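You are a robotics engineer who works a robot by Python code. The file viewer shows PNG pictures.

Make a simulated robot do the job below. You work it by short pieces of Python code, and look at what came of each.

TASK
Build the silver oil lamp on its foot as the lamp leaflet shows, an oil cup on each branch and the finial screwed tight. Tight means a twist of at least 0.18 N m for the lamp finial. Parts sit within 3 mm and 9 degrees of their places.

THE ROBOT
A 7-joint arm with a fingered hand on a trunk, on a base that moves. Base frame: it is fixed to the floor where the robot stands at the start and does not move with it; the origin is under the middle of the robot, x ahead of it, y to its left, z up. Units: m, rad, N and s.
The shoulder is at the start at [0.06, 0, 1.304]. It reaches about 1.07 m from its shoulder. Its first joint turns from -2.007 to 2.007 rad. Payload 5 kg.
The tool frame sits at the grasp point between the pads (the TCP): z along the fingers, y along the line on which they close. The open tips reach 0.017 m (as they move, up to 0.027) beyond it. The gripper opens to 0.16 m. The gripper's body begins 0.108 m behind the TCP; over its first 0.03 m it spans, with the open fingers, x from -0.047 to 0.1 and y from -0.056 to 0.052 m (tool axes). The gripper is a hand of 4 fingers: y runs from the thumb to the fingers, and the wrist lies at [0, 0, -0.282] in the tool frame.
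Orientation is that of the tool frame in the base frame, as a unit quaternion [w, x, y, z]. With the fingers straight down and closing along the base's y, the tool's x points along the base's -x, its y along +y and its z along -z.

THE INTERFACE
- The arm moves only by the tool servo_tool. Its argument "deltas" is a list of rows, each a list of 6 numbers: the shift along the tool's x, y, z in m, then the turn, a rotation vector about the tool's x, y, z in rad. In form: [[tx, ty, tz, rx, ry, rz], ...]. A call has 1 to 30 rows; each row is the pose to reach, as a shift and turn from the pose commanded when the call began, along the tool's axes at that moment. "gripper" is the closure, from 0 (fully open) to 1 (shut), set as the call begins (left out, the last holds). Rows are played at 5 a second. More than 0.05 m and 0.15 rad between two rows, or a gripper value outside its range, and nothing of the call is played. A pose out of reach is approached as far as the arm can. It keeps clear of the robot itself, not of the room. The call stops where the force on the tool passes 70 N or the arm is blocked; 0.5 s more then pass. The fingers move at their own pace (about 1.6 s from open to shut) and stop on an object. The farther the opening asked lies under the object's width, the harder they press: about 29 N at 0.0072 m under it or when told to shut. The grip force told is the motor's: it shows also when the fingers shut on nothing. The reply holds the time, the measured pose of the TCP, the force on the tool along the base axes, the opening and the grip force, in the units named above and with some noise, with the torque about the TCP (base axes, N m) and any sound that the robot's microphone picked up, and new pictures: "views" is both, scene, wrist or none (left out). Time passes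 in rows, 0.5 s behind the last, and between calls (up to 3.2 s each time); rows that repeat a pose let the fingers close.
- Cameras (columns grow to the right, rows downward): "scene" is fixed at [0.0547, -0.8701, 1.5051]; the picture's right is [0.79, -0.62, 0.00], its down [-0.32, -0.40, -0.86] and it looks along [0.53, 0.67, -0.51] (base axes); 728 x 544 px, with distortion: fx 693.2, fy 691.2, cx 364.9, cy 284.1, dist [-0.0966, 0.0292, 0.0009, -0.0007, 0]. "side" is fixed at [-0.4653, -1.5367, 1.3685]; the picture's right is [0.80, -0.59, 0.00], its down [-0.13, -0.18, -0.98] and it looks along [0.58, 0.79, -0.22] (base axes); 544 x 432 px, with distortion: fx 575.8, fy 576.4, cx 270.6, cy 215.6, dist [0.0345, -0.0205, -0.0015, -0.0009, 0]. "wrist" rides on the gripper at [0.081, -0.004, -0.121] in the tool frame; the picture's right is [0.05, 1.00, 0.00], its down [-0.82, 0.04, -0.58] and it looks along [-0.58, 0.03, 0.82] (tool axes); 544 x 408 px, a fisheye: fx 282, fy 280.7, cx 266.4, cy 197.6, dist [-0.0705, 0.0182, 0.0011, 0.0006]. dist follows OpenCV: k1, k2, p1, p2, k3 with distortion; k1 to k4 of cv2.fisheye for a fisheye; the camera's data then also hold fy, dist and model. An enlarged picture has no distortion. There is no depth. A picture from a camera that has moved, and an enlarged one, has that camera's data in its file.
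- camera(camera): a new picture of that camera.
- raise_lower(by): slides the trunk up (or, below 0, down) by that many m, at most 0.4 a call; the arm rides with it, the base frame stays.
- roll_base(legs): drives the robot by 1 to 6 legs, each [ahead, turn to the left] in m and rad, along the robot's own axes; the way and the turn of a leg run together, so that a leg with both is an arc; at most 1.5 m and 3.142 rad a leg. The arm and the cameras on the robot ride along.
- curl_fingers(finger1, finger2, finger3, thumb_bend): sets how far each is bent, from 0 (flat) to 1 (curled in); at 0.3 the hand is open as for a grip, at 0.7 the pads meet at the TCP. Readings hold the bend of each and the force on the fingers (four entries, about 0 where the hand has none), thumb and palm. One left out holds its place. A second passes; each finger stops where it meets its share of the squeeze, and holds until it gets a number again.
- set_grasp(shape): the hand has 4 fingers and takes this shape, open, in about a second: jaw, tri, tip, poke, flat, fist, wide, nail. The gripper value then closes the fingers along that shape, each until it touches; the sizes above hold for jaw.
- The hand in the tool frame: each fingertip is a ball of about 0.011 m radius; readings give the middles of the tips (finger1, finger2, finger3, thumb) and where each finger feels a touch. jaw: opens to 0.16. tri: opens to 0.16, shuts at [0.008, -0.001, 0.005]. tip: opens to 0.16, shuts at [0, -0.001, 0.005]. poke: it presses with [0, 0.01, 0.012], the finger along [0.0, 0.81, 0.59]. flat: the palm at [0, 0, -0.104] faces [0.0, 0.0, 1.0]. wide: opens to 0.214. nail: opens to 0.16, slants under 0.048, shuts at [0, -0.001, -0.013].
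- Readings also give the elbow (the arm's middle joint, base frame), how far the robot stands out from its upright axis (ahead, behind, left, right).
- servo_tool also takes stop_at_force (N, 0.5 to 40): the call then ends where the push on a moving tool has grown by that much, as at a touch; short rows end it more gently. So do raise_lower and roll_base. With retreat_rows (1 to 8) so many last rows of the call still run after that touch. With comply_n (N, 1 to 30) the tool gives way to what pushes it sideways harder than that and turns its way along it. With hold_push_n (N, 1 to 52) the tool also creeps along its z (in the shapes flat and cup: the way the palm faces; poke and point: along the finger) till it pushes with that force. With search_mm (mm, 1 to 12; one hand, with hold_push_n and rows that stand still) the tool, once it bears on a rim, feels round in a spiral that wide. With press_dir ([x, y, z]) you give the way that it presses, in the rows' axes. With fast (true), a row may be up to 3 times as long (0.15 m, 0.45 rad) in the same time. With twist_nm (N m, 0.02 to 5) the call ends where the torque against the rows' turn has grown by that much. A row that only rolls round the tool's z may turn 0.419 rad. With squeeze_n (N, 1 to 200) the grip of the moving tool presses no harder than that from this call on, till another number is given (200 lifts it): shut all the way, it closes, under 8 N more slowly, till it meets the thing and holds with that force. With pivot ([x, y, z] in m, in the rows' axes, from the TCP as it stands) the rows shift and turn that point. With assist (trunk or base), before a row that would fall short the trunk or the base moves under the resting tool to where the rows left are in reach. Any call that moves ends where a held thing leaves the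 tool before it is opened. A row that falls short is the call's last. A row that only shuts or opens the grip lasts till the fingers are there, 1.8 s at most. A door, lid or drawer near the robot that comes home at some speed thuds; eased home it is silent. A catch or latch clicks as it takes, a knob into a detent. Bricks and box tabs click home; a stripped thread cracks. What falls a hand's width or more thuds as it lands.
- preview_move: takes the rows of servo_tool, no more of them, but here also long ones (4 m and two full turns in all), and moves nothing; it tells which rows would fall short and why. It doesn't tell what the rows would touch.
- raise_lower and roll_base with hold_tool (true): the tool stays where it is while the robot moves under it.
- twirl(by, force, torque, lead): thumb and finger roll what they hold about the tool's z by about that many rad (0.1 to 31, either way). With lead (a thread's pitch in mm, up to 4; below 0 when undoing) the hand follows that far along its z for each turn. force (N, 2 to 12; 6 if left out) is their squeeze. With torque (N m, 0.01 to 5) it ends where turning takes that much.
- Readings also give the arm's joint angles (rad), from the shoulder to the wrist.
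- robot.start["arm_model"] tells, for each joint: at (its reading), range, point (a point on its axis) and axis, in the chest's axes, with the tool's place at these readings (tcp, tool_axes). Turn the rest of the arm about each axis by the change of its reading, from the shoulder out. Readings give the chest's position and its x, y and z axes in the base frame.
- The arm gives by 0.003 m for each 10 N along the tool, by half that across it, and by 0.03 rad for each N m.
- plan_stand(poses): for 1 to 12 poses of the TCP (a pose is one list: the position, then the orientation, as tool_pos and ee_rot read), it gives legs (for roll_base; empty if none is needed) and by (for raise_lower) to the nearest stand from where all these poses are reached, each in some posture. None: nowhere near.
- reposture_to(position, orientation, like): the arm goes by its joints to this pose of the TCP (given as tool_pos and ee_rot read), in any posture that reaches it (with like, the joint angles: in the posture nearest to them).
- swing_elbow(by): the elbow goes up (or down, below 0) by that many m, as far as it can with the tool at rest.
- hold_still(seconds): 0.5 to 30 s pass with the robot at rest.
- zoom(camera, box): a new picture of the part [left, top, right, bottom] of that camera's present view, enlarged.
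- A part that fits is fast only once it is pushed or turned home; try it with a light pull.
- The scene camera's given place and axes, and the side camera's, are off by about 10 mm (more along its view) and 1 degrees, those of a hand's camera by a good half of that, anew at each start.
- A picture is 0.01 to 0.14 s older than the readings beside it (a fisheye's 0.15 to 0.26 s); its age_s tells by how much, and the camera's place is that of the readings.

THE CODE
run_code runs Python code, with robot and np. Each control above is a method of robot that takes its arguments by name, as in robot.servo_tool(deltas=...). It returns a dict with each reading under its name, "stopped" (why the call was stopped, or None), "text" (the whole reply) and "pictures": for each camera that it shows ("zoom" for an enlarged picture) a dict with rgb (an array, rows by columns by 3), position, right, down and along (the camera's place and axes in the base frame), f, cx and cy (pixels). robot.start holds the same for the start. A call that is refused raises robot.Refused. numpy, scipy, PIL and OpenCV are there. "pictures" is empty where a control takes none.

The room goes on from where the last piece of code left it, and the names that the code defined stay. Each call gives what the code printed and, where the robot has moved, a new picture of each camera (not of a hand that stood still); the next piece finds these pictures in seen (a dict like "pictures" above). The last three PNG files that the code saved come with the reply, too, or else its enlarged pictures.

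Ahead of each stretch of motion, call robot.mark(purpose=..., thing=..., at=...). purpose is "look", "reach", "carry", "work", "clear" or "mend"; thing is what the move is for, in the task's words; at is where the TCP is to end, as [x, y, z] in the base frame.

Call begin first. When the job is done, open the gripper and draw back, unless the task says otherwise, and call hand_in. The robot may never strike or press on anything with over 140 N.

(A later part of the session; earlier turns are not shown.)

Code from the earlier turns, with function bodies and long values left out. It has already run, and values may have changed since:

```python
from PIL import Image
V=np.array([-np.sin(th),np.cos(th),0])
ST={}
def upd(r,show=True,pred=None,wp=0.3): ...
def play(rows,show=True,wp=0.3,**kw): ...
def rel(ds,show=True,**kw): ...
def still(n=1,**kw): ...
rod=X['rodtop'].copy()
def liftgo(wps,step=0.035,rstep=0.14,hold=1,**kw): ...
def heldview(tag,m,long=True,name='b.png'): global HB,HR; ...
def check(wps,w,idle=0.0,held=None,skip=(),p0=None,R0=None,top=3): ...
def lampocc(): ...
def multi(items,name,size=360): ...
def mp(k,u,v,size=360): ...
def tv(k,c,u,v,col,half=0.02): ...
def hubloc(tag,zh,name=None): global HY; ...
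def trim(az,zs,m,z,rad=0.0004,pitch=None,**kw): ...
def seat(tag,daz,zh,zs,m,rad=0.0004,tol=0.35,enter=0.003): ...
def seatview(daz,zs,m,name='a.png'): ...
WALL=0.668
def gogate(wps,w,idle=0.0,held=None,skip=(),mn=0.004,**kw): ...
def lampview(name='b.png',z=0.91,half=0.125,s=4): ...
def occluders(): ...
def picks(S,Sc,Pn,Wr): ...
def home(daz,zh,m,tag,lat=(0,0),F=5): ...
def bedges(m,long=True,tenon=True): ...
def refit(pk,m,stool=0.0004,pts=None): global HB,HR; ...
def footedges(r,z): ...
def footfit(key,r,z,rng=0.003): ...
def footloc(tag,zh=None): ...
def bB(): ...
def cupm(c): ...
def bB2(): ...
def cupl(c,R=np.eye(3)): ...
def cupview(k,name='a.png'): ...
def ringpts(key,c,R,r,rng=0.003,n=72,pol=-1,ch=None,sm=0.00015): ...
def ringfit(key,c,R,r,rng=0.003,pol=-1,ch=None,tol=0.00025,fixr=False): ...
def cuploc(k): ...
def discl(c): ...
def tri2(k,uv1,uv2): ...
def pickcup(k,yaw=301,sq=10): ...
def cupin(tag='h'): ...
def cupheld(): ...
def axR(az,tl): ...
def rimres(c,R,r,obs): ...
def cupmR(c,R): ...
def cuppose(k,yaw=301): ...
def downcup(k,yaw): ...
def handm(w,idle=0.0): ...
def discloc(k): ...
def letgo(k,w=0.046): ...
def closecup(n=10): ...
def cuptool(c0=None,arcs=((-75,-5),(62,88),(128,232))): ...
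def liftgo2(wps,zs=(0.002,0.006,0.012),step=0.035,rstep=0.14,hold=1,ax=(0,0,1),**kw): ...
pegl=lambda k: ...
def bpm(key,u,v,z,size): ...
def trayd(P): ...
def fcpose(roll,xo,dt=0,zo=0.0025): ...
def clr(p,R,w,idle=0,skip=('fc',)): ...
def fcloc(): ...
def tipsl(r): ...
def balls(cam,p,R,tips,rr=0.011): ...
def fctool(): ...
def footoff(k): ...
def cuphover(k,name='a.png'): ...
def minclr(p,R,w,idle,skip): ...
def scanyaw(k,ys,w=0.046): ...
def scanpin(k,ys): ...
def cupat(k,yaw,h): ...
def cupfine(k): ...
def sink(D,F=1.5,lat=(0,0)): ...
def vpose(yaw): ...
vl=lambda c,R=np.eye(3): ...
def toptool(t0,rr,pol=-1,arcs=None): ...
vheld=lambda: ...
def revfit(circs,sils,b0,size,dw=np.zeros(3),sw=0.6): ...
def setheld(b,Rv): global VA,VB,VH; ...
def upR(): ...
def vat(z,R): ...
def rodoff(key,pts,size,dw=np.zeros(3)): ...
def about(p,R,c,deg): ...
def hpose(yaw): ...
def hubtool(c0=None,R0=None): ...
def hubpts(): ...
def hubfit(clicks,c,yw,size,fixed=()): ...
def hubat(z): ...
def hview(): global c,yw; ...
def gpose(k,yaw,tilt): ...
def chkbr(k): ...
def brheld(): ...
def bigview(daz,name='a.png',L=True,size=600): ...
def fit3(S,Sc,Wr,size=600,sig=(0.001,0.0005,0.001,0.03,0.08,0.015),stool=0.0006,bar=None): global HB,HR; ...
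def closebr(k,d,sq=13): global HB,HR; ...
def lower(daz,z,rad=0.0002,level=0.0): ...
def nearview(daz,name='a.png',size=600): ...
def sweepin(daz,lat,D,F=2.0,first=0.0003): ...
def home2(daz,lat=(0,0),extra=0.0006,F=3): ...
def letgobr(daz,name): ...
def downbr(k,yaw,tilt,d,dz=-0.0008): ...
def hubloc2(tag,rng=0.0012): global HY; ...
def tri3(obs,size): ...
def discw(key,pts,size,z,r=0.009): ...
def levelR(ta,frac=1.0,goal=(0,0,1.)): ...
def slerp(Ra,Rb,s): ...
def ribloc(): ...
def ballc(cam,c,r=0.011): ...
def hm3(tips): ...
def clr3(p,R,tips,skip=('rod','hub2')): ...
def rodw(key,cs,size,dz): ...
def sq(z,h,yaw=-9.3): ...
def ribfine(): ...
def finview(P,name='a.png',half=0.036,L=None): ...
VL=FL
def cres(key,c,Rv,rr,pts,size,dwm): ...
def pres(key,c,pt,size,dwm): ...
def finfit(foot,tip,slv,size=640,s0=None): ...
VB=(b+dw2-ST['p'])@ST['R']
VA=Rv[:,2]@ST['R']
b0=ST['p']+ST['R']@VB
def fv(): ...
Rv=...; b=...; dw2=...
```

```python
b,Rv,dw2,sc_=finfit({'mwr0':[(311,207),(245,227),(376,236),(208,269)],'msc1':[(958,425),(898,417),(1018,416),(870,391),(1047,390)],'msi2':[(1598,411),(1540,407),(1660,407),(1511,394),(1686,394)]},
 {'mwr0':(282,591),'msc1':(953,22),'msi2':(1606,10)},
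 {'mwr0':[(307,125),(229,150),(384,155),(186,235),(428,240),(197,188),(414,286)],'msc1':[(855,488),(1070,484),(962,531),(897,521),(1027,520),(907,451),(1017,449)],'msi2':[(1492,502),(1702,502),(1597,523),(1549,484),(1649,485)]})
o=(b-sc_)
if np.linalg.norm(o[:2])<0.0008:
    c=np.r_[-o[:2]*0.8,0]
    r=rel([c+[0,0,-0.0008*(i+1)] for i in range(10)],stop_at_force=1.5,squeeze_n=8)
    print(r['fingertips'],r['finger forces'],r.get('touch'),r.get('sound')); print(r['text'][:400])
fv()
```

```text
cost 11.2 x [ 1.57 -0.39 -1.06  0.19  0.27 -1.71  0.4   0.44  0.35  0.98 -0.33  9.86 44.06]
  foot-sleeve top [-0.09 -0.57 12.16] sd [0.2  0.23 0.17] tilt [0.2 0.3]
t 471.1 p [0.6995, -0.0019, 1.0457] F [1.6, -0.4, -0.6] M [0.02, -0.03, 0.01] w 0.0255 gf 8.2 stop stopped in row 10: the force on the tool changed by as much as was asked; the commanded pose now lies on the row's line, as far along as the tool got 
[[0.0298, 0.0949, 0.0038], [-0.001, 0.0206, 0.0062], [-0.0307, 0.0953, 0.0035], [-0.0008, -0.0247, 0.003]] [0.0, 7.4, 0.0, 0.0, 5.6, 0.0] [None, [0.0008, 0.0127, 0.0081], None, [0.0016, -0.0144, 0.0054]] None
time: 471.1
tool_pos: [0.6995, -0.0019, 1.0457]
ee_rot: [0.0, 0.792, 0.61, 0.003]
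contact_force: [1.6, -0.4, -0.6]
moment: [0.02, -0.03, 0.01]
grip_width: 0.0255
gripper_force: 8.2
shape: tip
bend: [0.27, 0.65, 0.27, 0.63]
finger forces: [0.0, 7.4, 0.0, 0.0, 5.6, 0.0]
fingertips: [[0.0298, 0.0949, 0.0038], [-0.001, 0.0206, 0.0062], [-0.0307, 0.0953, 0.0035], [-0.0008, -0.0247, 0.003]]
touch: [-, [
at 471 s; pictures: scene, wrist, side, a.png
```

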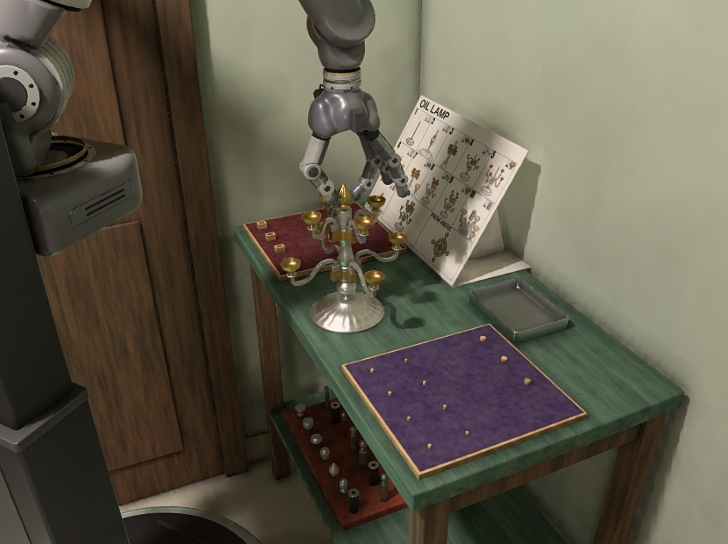

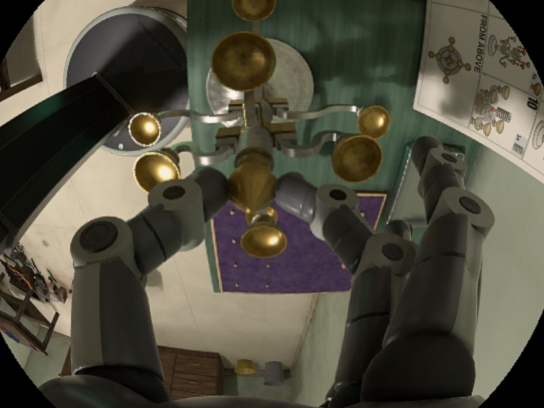

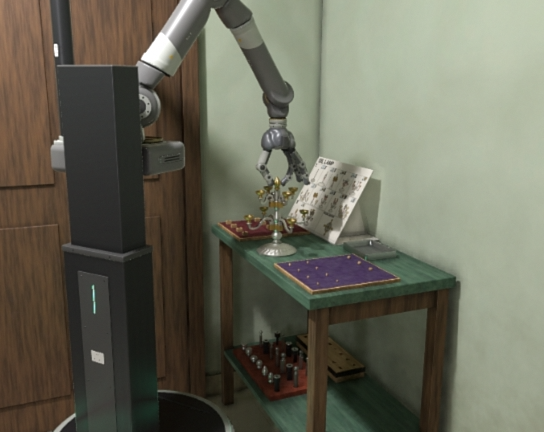

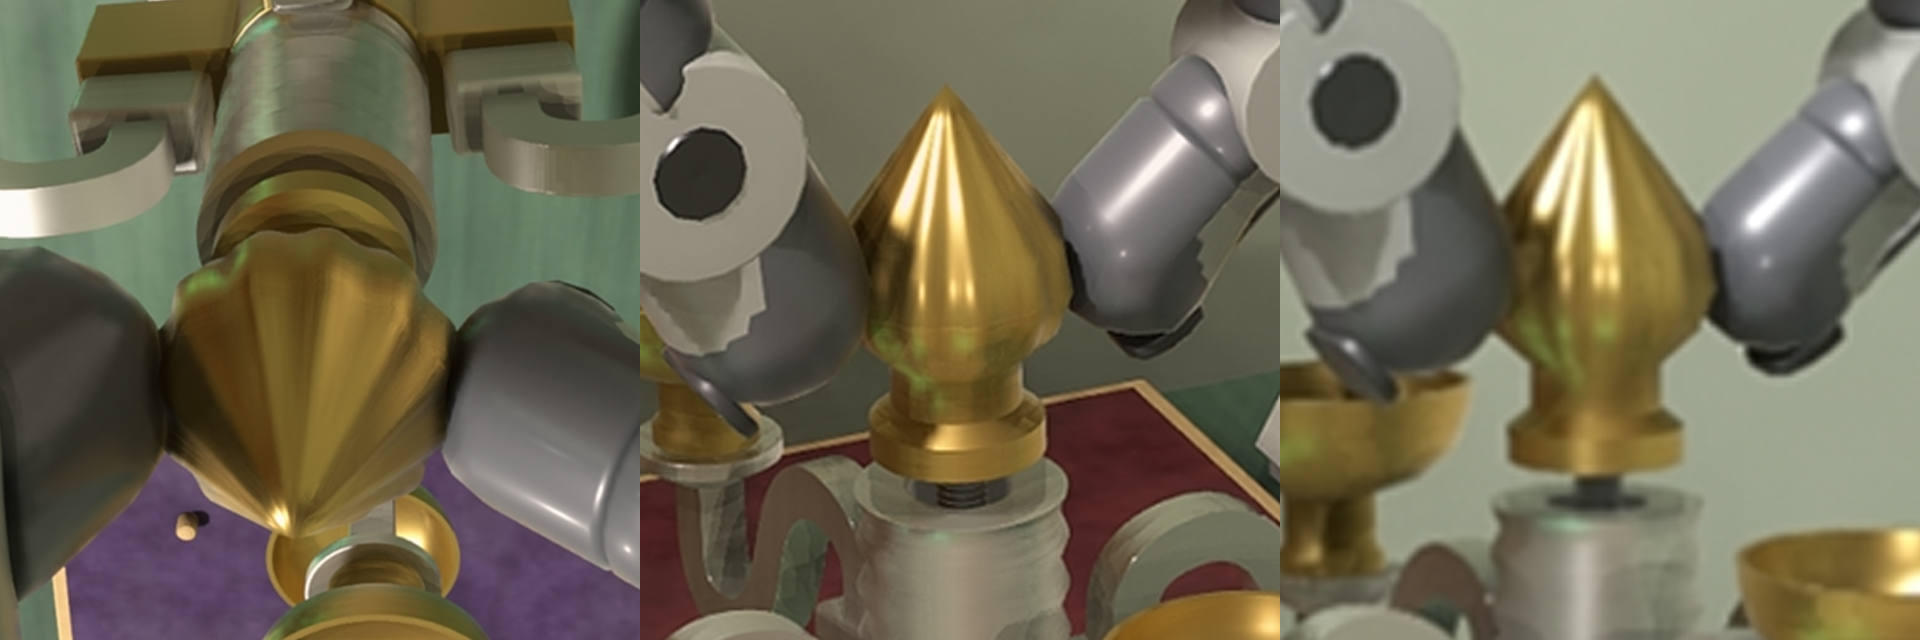

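```python
c=np.array([0.0004,-0.0001,0])
r=rel([c+[0,0,-0.0006*(i+1)] for i in range(9)],stop_at_force=2.2)
print(r['fingertips'],r['finger forces'],r.get('touch'),r.get('sound'))
fv()
```

```text
t 472.4 p [0.6996, -0.002, 1.0452] F [0.9, -0.2, -2.4] M [-0.04, -0.03, -0.03] w 0.0251 gf 8.1 stop stopped in row 4: the force on the tool changed by as much as was asked; the commanded pose now lies on the row's line, as far along as the tool got 
[[0.0298, 0.0949, 0.0038], [-0.001, 0.0206, 0.0062], [-0.0307, 0.0953, 0.0035], [-0.0002, -0.0234, 0.0033]] [0.1, 6.5, 0.0, 0.0, 5.6, 0.0] [None, [0.0, 0.0133, 0.0066], None, [0.0001, -0.014, 0.0058]] None
at 472 s; pictures: scene, wrist, side, a.png
```

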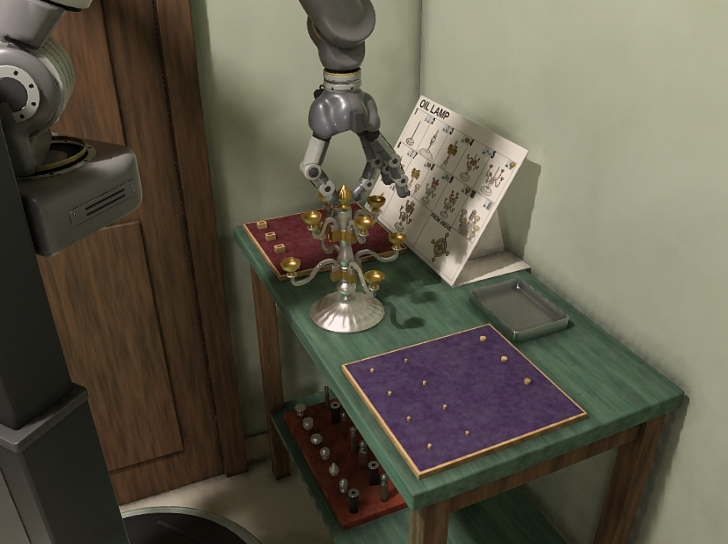

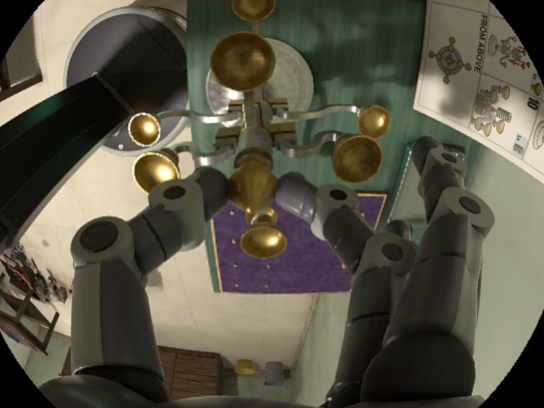

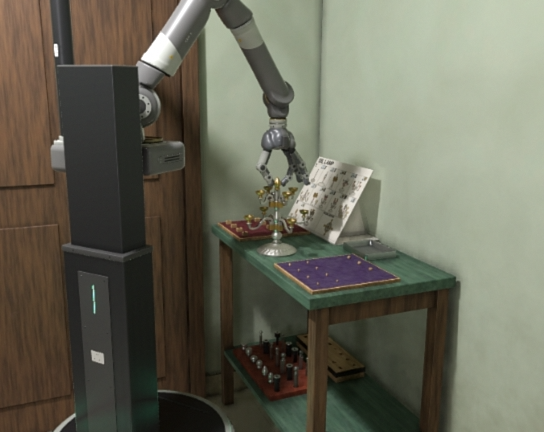

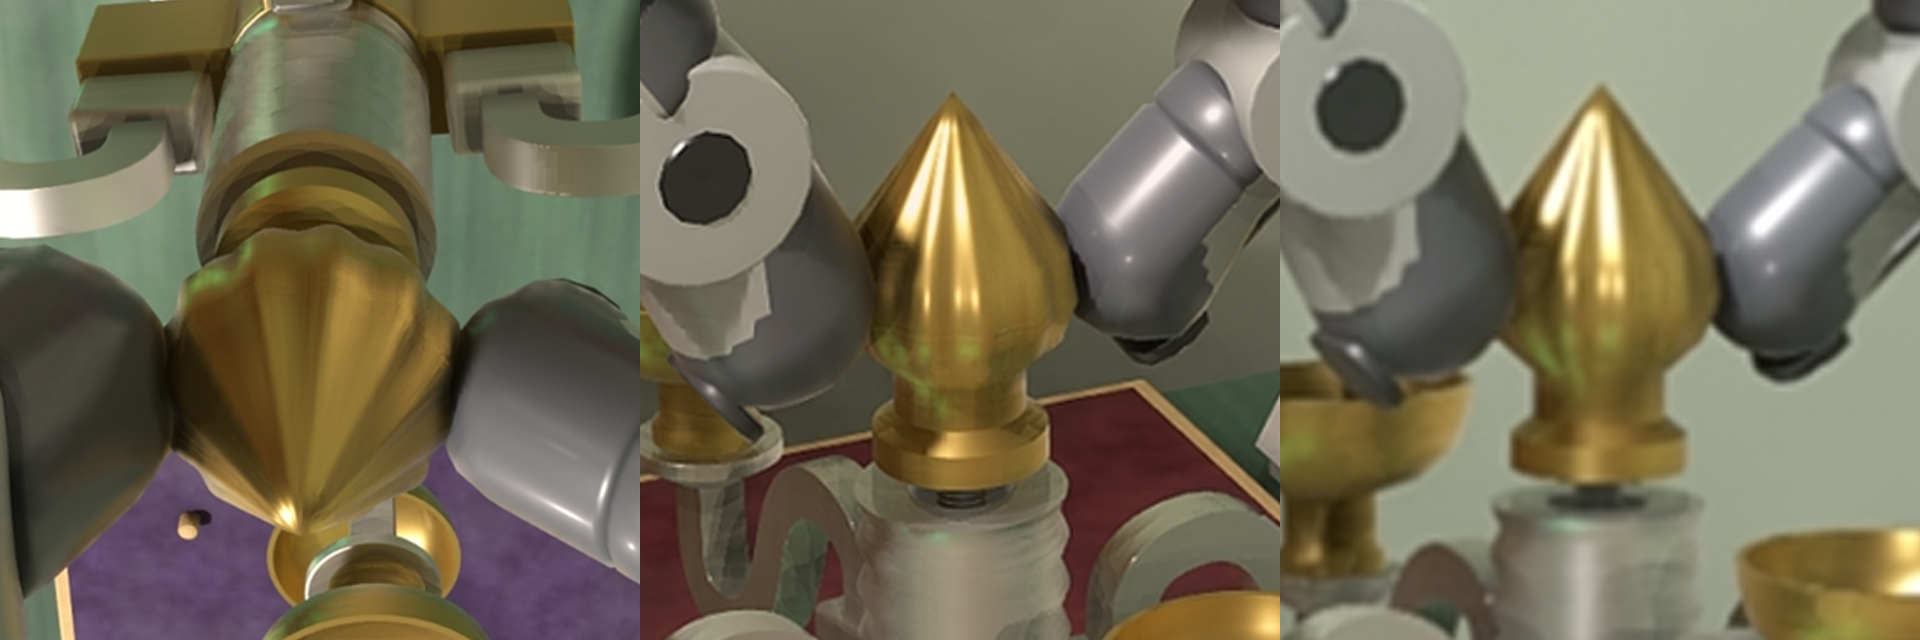

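```python
robot.mark(purpose='work',thing='lamp finial',at=[float(a) for a in ST['p']-[0,0,0.004]])
seen0={c:robot.camera(camera=c)['pictures'][c]['rgb'].copy() for c in ('scene','side')}
lampview('before.png',0.95,0.16)
r=robot.twirl(by=6.28,force=6,torque=0.2,lead=1.0); print(r['text']); upd(r)
fv()
```

```text
time: 494.5
tool_pos: [0.7003, -0.0009, 1.0463]
ee_rot: [0.004, -0.61, 0.792, -0.004]
contact_force: [-0.5, 0.2, -0.2]
mean force: [-0.31, -0.19, 0.03]
moment: [0.03, 0.0, -0.01]
grip_width: 0.0337
gripper_force: 0.0
shape: tip
bend: [0.06, 0.62, 0.02, 0.62]
finger forces: [0.1, 0.0, 0.0, 0.0, 0.0, 0.1]
fingertips: [[0.0292, 0.1173, -0.009], [-0.0008, 0.0275, 0.0062], [-0.0296, 0.1244, -0.0151], [-0.0009, -0.0296, 0.0043]]
joint angles: [-0.464, 1.274, -1.471, 2.1, 0.899, 1.59, 1.772]
elbow: [0.5055, 0.3351, 1.4094]
trunk travel left (down, up): [-0.91, 0.08]
robot x, y, heading: [0.1939, 0.0425, 0.444]
stands out: [0.514, 0.302, 0.345, 0.347]
chest position: [0.1909, 0.0433, 1.3011]
chest axes: [[0.9043, 0.4268, -0.0001], [-0.4268, 0.9043, 0.0], [0.0001, 0.0001, 1.0]]
fingers rolled: 6.283
strokes: 3
t 494.5 p [0.7003, -0.0009, 1.0463] F [-0.31, -0.19, 0.03] M [0.03, 0.0, -0.01] w 0.0337 gf 0.0 stop None
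at 494 s; pictures: scene, wrist, side, before.png, a.png
```

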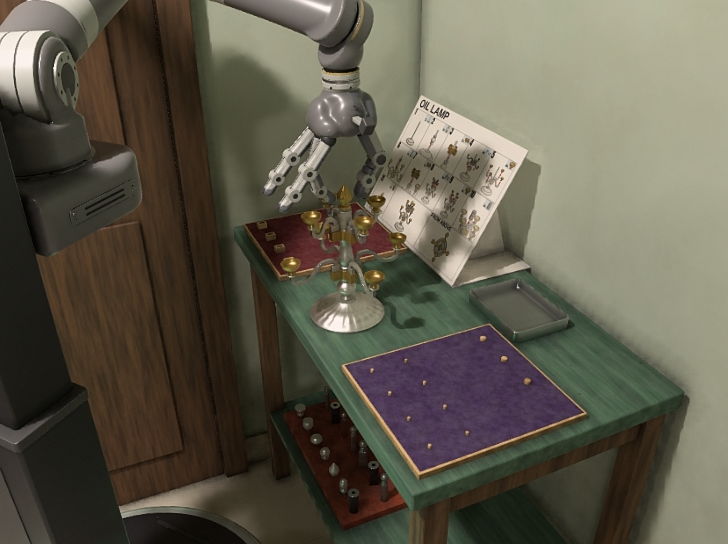

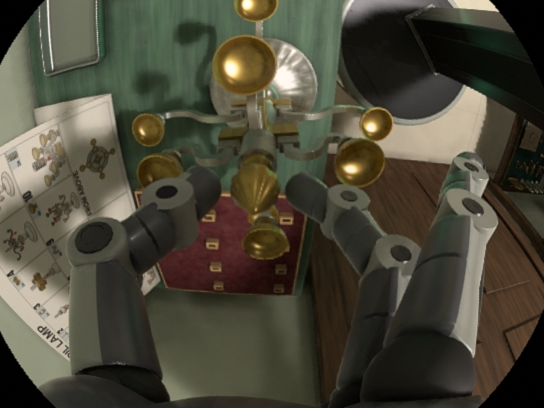

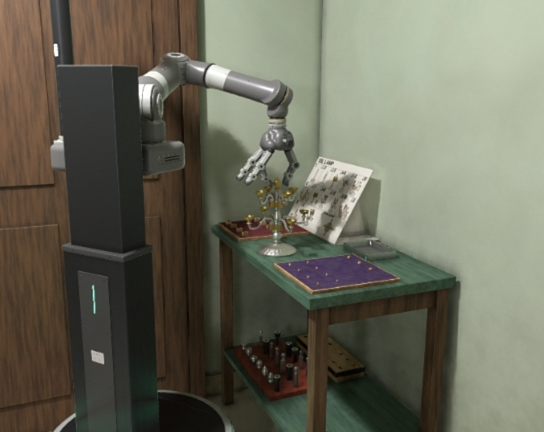

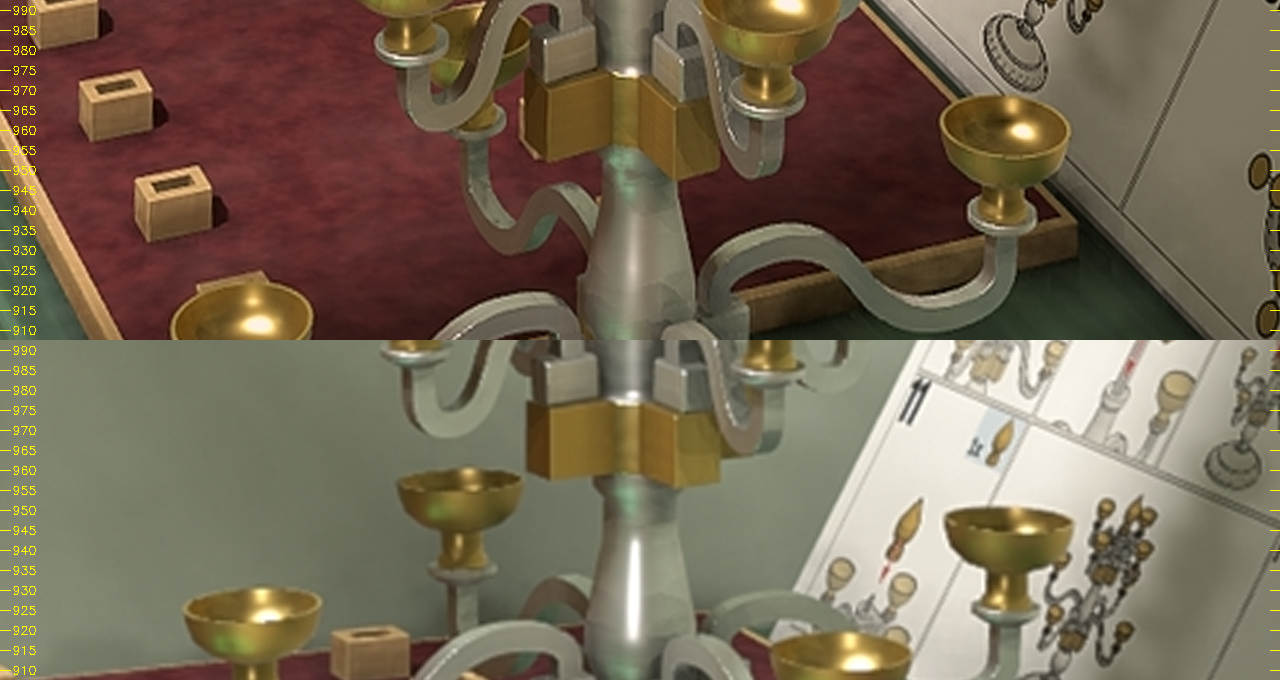

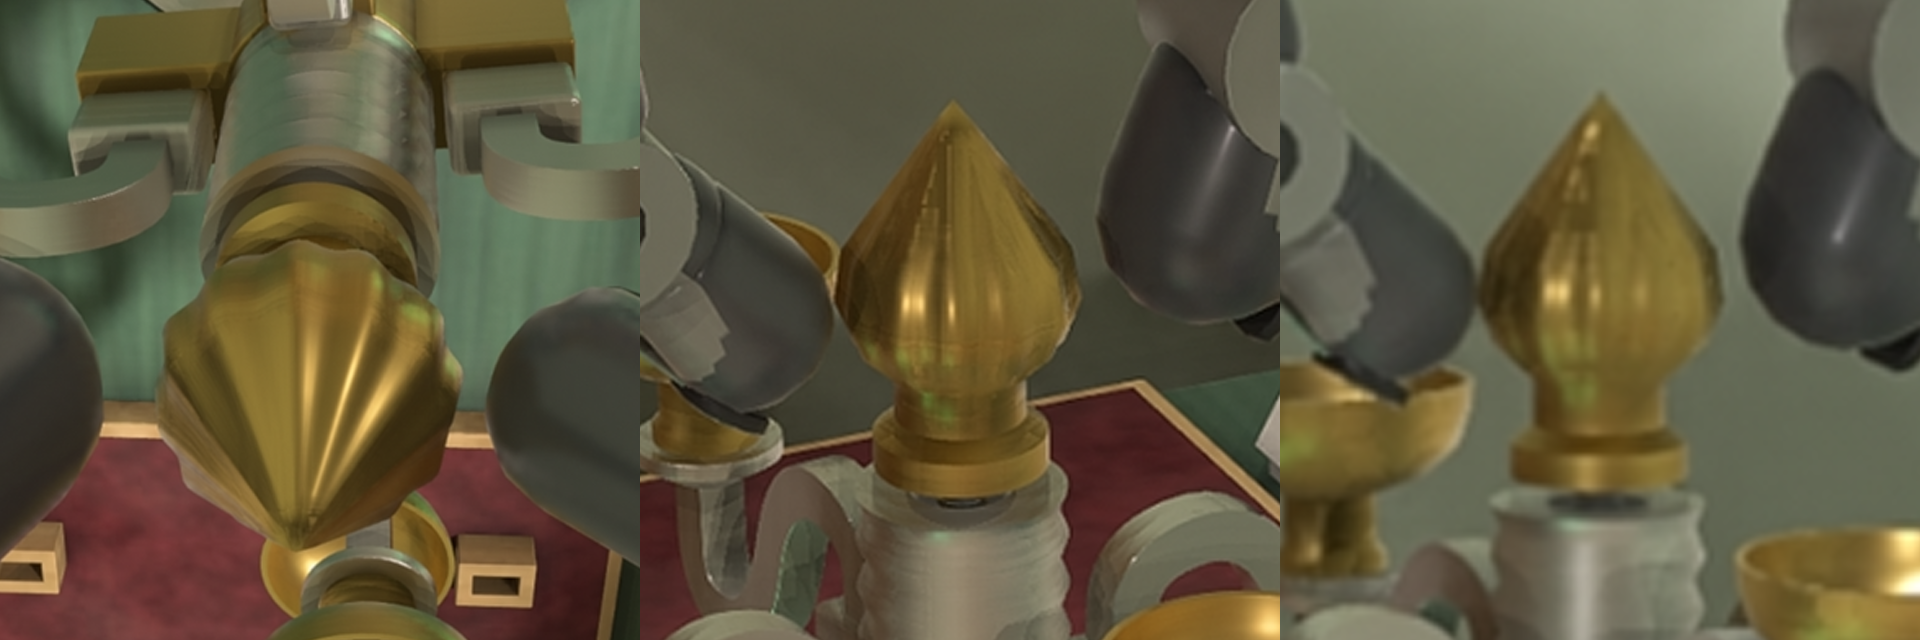

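```python
print('elbow v',np.array(ST['r']['elbow'])@V,'wall',WALL)
r=rel([[-0.0007,0.0002,-0.002]])
r=robot.twirl(by=26,force=6,torque=0.24,lead=1.0); print(r['text']); upd(r)
fv(); lampview('b.png',0.95,0.16)
```

```text
elbow v 0.4423537406140006 wall 0.668
t 495.0 p [0.6995, 0.0002, 1.0433] F [-0.4, 0.0, -0.8] M [-0.02, 0.01, 0.0] w 0.0337 gf 0.1 stop None 
   vs commanded [-0.1532  1.2834 -0.7785] [ 0.0004  0.0006 -0.0009]
time: 556.5
tool_pos: [0.7008, 0.0016, 1.0421]
ee_rot: [0.006, 0.047, 0.999, -0.01]
contact_force: [-0.4, -0.5, -0.6]
mean force: [0.19, 0.06, 0.48]
moment: [-0.03, -0.01, 0.0]
grip_width: 0.0326
gripper_force: 0.1
shape: tip
bend: [0.01, 0.61, 0.02, 0.62]
finger forces: [0.0, 0.1, 0.0, 0.0, 0.1, 0.0]
fingertips: [[0.0298, 0.1253, -0.0148], [-0.0002, 0.0282, 0.0068], [-0.0299, 0.1243, -0.0155], [-0.0009, -0.0296, 0.0043]]
joint angles: [-0.489, 1.545, -1.618, 2.105, 0.908, 1.916, 3.011]
elbow: [0.5113, 0.3547, 1.312]
trunk travel left (down, up): [-0.91, 0.08]
robot x, y, heading: [0.1939, 0.0425, 0.444]
stands out: [0.548, 0.302, 0.345, 0.345]
chest position: [0.1929, 0.0417, 1.2983]
chest axes: [[0.9043, 0.4269, -0.0001], [-0.4269, 0.9043, 0.0], [0.0, 0.0001, 1.0]]
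fingers rolled: 17.104
strokes: 6
t 556.5 p [0.7008, 0.0016, 1.0421] F [0.19, 0.06, 0.48] M [-0.03, -0.01, 0.0] w 0.0326 gf 0.1 stop None
at 557 s; pictures: scene, wrist, side, a.png, b.png
```

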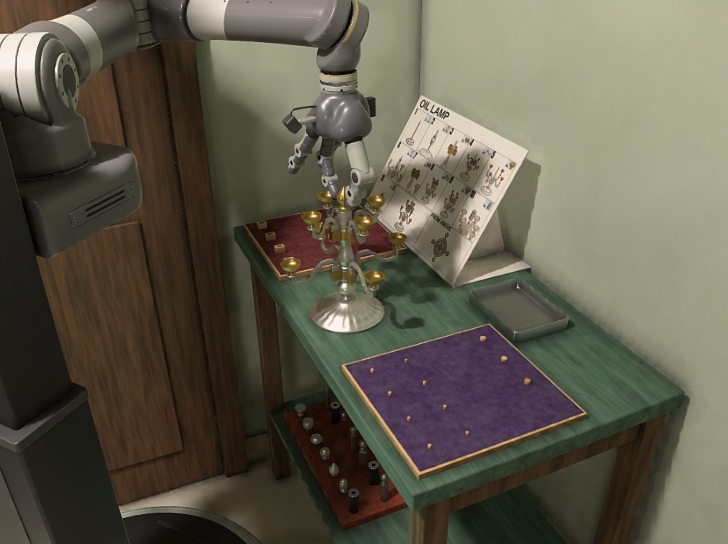

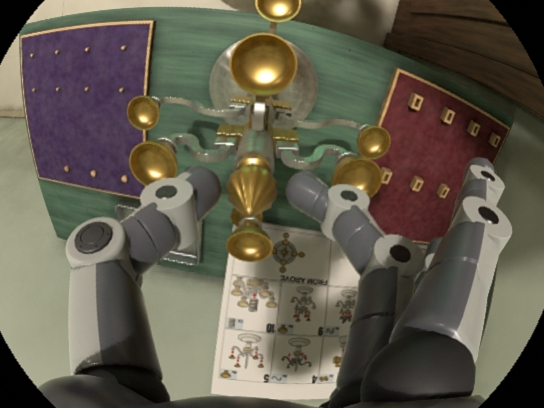

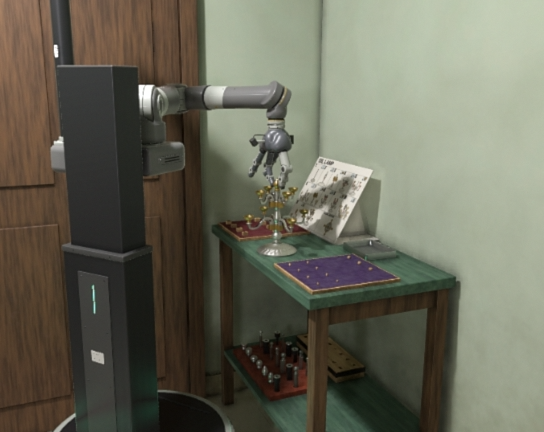

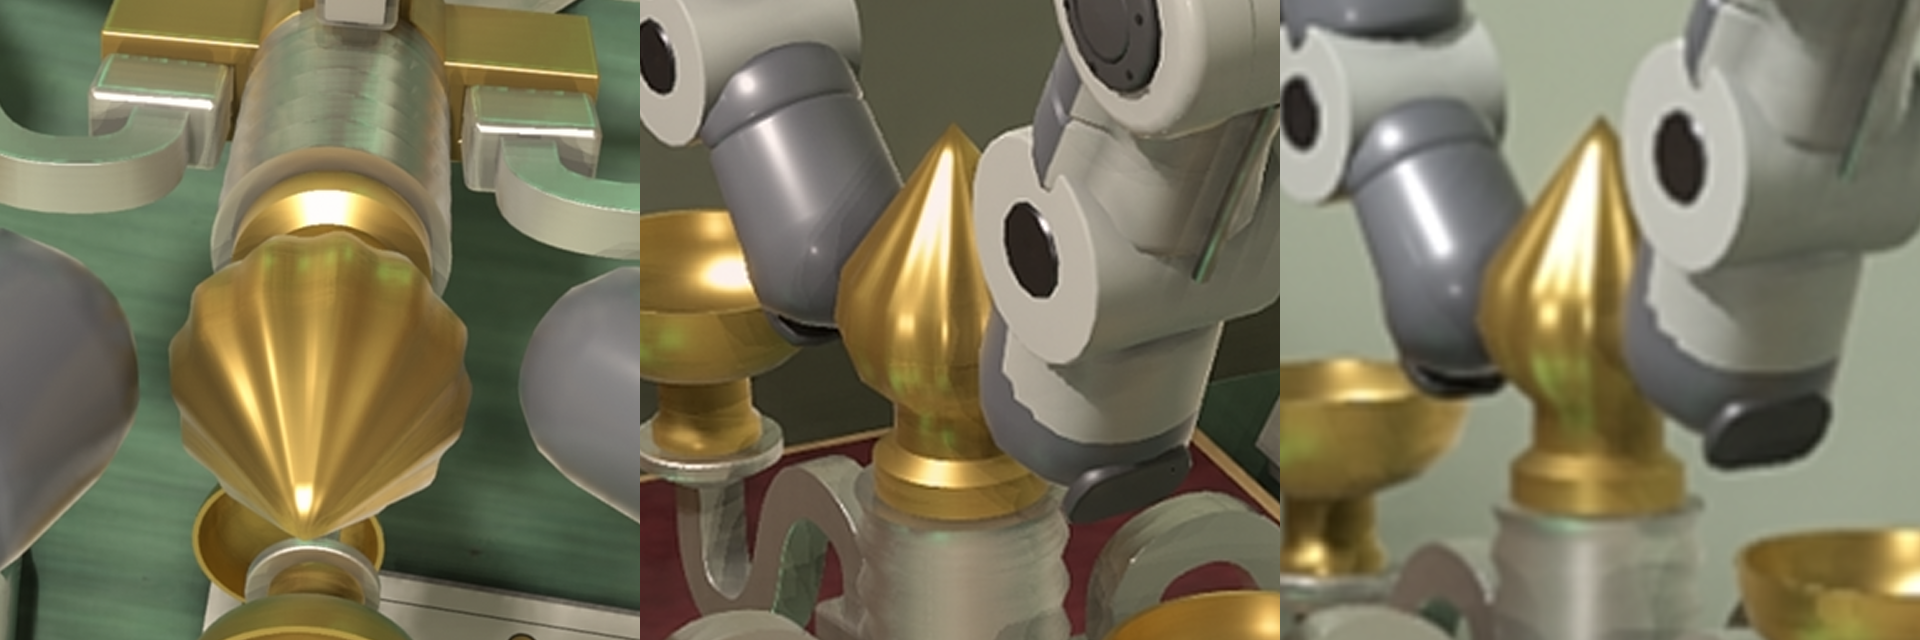

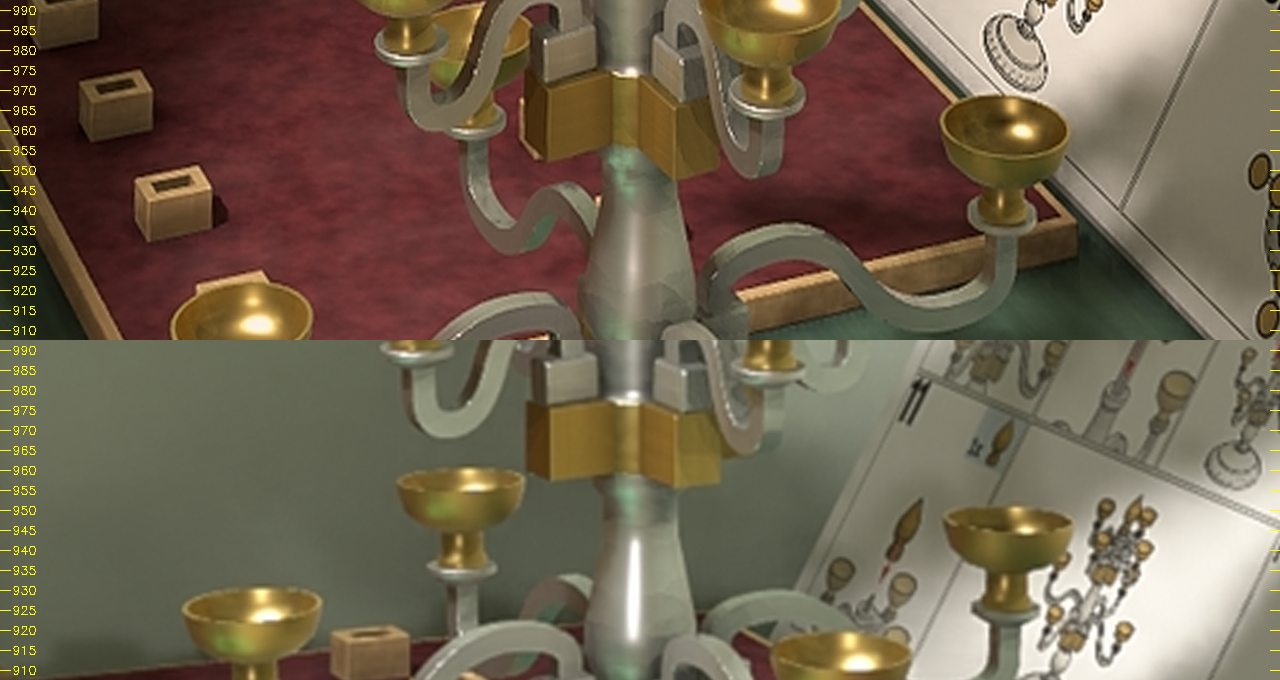

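```python
print([k for k in r.keys()])
r=robot.twirl(by=4,force=6,torque=0.24,lead=1.0); print(r['text'],r['stopped']); upd(r)
fv(); lampview('b.png',0.95,0.16)
```

```text
['stopped', 'text', 'time', 'tool_pos', 'ee_rot', 'contact_force', 'mean force', 'moment', 'grip_width', 'gripper_force', 'shape', 'bend', 'finger forces', 'fingertips', 'joint angles', 'elbow', 'trunk travel left (down, up)', 'robot x, y, heading', 'stands out', 'chest position', 'chest axes', 'fingers rolled', 'strokes', 'pictures']
time: 583.2
tool_pos: [0.6989, -0.0002, 1.0415]
ee_rot: [0.006, 0.89, -0.455, 0.008]
contact_force: [0.4, -0.1, -0.4]
mean force: [-0.02, 0.04, 0.27]
moment: [0.0, -0.01, 0.01]
grip_width: 0.0312
gripper_force: 0.0
shape: tip
bend: [0.01, 0.62, 0.03, 0.62]
finger forces: [0.1, 0.0, 0.1, 0.0, 0.0, 0.1]
fingertips: [[0.0298, 0.1253, -0.0148], [-0.0008, 0.0259, 0.006], [-0.0301, 0.1244, -0.014], [-0.0013, -0.0273, 0.0039]]
joint angles: [-0.41, 0.991, -1.274, 2.101, 0.822, 1.223, 1.126]
elbow: [0.4936, 0.2918, 1.5018]
trunk travel left (down, up): [-0.908, 0.082]
robot x, y, heading: [0.1939, 0.0425, 0.444]
stands out: [0.524, 0.302, 0.345, 0.358]
chest position: [0.1929, 0.0417, 1.2987]
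chest axes: [[0.9043, 0.4268, -0.0001], [-0.4268, 0.9043, 0.0], [0.0001, 0.0001, 1.0]]
fingers rolled: 3.997
strokes: 3 None
t 583.2 p [0.6989, -0.0002, 1.0415] F [-0.02, 0.04, 0.27] M [0.0, -0.01, 0.01] w 0.0312 gf 0.0 stop None
at 583 s; pictures: scene, wrist, side, a.png, b.png
```

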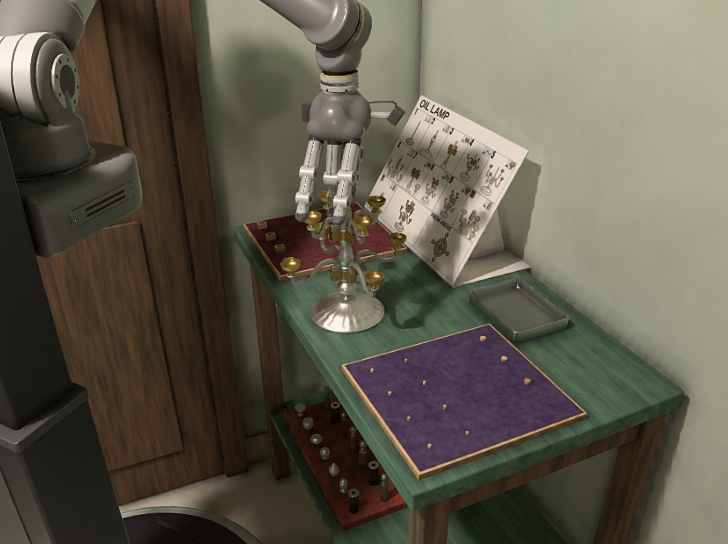

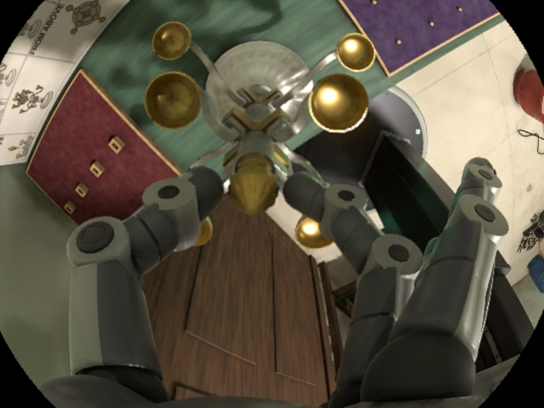

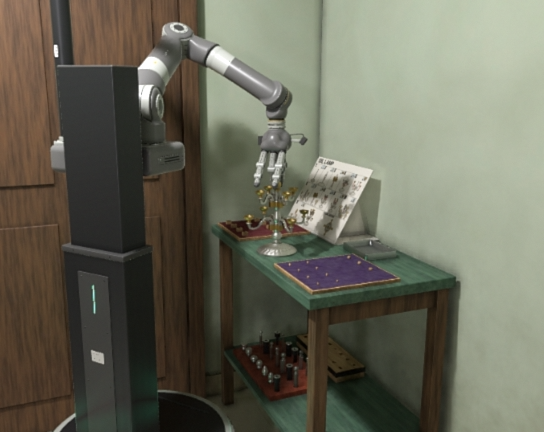

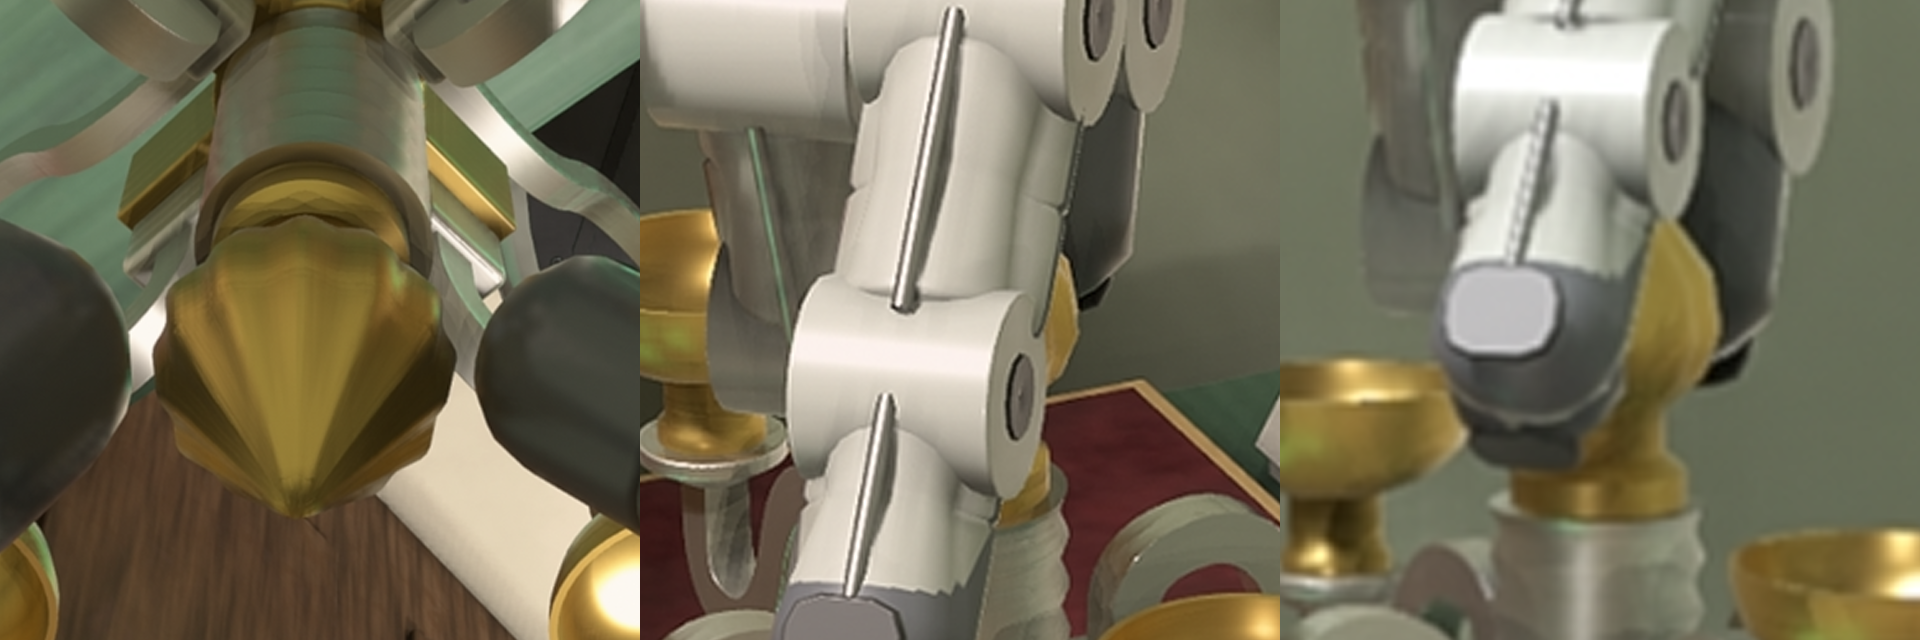

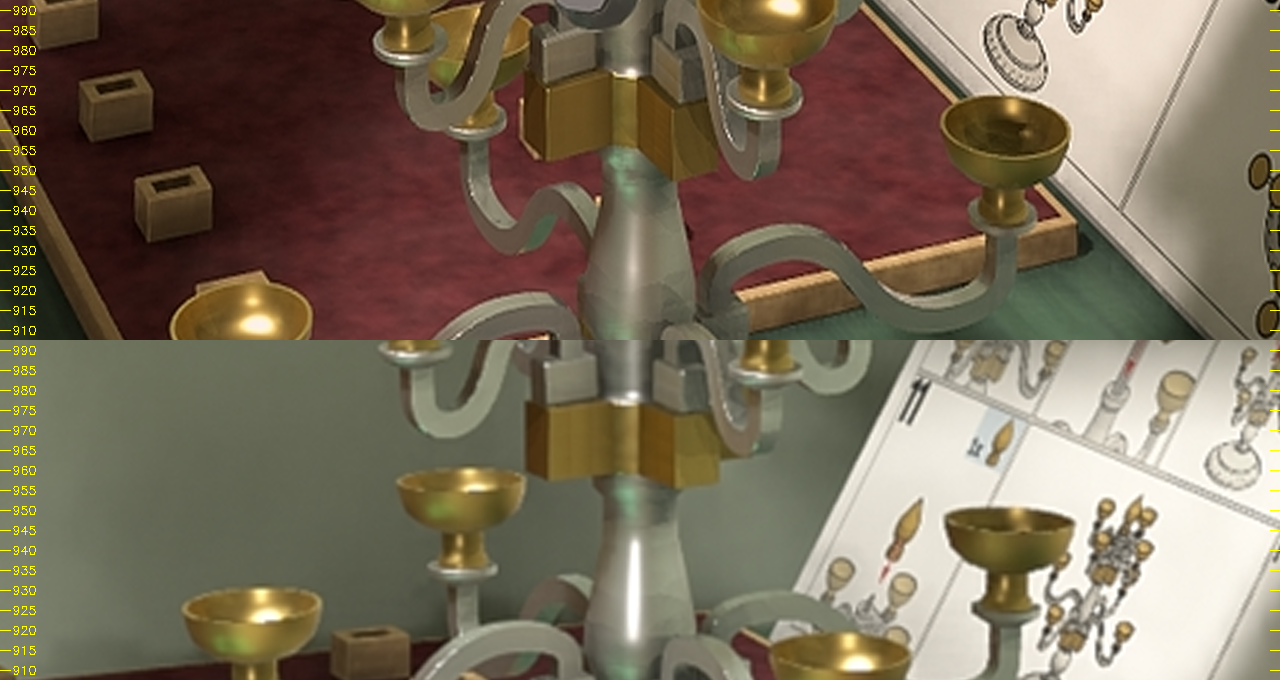

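```python
r=still(4,gripper=1.0,squeeze_n=200)
print(r['fingertips'],r['finger forces'],r.get('touch'))
def fw(name):
    multi([('wrist',np.r_[rod[:2],1.033],0.024,[])],name,size=560); return np.array(Image.open(name))
i0=fw('c.png')
r=play([[0,0,0,0,0,0.05*(i+1)] for i in range(8)],twist_nm=0.22)
print(r['fingertips'],r['finger forces'],r.get('touch'),r['moment'],r['joint angles'])
i1=fw('c.png'); Image.fromarray(np.hstack([i0,i1])).save('c.png')
```

```text
t 585.0 p [0.6994, 0.0, 1.041] F [-0.23, -0.1, 0.09] M [0.0, 0.03, -0.05] w 0.0229 gf 28.8 stop None 
   vs commanded [-0.1727  0.2295  0.1898] [-0.0005  0.0018 -0.0007]
[[0.0311, 0.0998, 0.0019], [0.0, 0.0209, 0.0055], [-0.0303, 0.1003, 0.0037], [-0.0001, -0.0231, 0.0026]] [0.0, 25.6, 0.0, 0.0, 25.0, 0.0] [None, [-0.0001, 0.0135, 0.0067], None, [-0.0011, -0.0146, 0.0057]]
t 587.6 p [0.6995, 0.0003, 1.041] F [-2.0, -1.9, 0.6] M [-0.04, 0.14, 0.17] w 0.0233 gf 29.0 stop None 
   vs commanded [-0.1543  0.5809  0.1559] [-0.0021  0.0002  0.0031]
[[0.03, 0.0936, 0.0057], [0.0, 0.0209, 0.0055], [-0.0298, 0.099, 0.0031], [-0.0001, -0.0231, 0.0026]] [0.1, 27.3, 0.1, 0.0, 24.8, 0.1] [None, [-0.0001, 0.0135, 0.0072], None, [-0.0003, -0.0128, 0.0051]] [-0.04, 0.14, 0.17] [-0.436, 1.075, -1.333, 2.1, 0.857, 1.318, 1.459]
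at 588 s; pictures: scene, wrist, side, c.png
```

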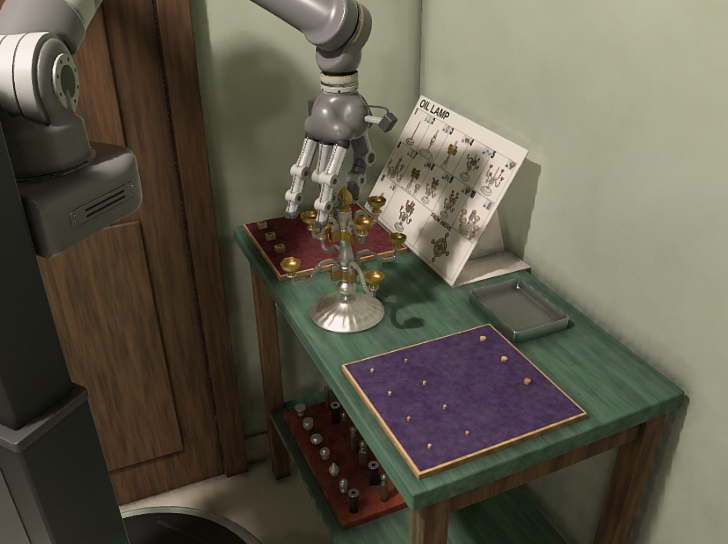

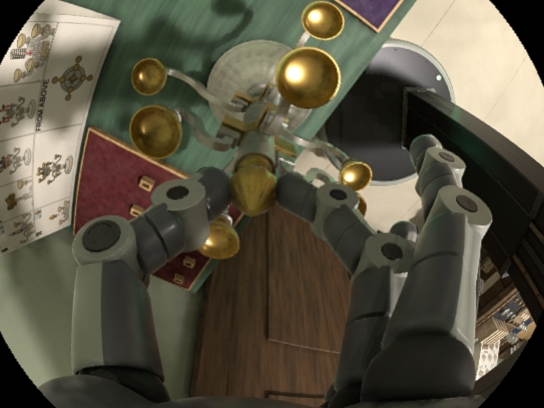

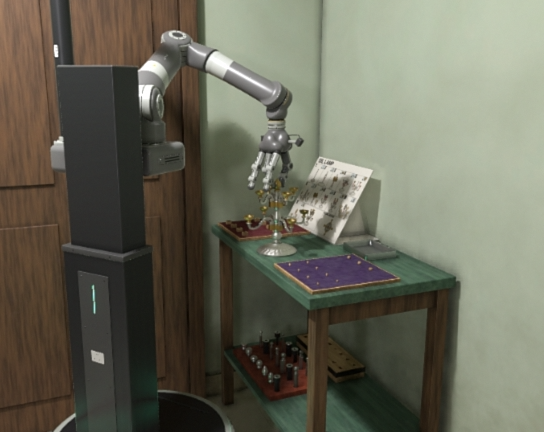

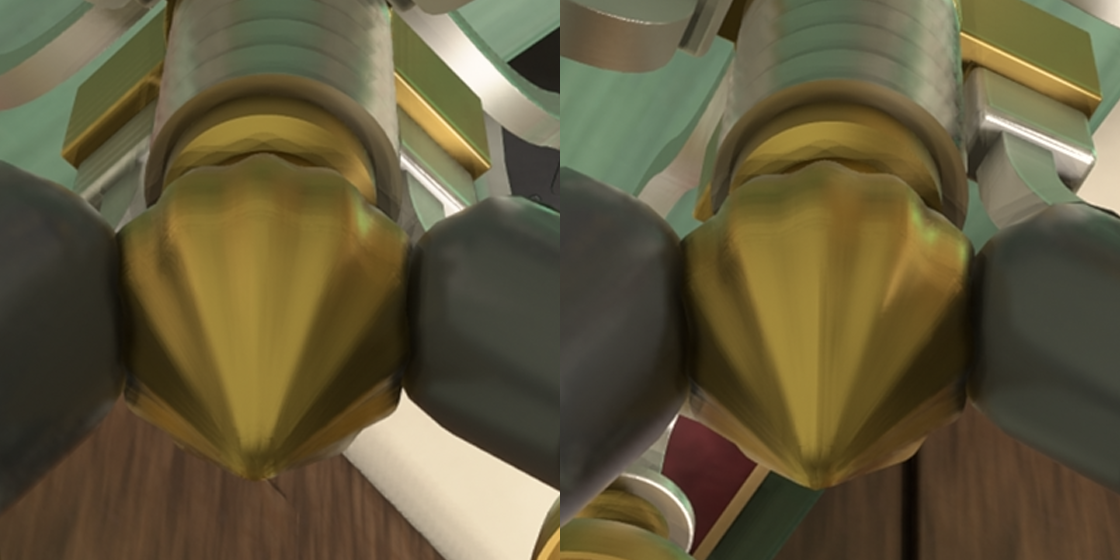

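```python
r=play([[0,0,0,0,0,0.03*(i+1)] for i in range(12)],twist_nm=0.08)
print(r['fingertips'],r['finger forces'],r.get('touch'),r['moment'],r['joint angles'],r.get('sound'))
Ms=[r['moment'][2]]
for i in range(2):
    r=upd(robot.hold_still(seconds=0.5)); Ms.append(r['moment'][2])
print(Ms)
i2=fw('c.png'); Image.fromarray(np.hstack([i1,i2])).save('c.png'); lampview('b.png',0.95,0.16)
```

```text
t 591.0 p [0.6996, 0.0003, 1.0412] F [-2.6, -2.4, 0.3] M [0.0, 0.04, 0.22] w 0.0227 gf 29.2 stop None 
   vs commanded [-0.0478 -0.1246 -0.3946] [0.0062 0.0058 0.0071]
[[0.03, 0.0936, 0.0057], [0.0, 0.0209, 0.0055], [-0.0298, 0.099, 0.0031], [-0.0001, -0.0231, 0.0026]] [0.0, 26.1, 0.1, 0.0, 24.5, 0.1] [None, [-0.0001, 0.014, 0.0068], None, [-0.0001, -0.0129, 0.0044]] [0.0, 0.04, 0.22] [-0.45, 1.145, -1.379, 2.094, 0.867, 1.41, 1.759] None
t 591.5 p [0.6996, 0.0003, 1.0412] F [-1.8, -2.47, 0.39] M [-0.02, 0.08, 0.22] w 0.0227 gf 28.9 stop None 
t 592.0 p [0.6996, 0.0003, 1.0412] F [-1.95, -2.49, -0.25] M [-0.03, 0.08, 0.21] w 0.0227 gf 28.5 stop None 
[0.22, 0.22, 0.21]
at 592 s; pictures: scene, wrist, side, c.png, b.png
```

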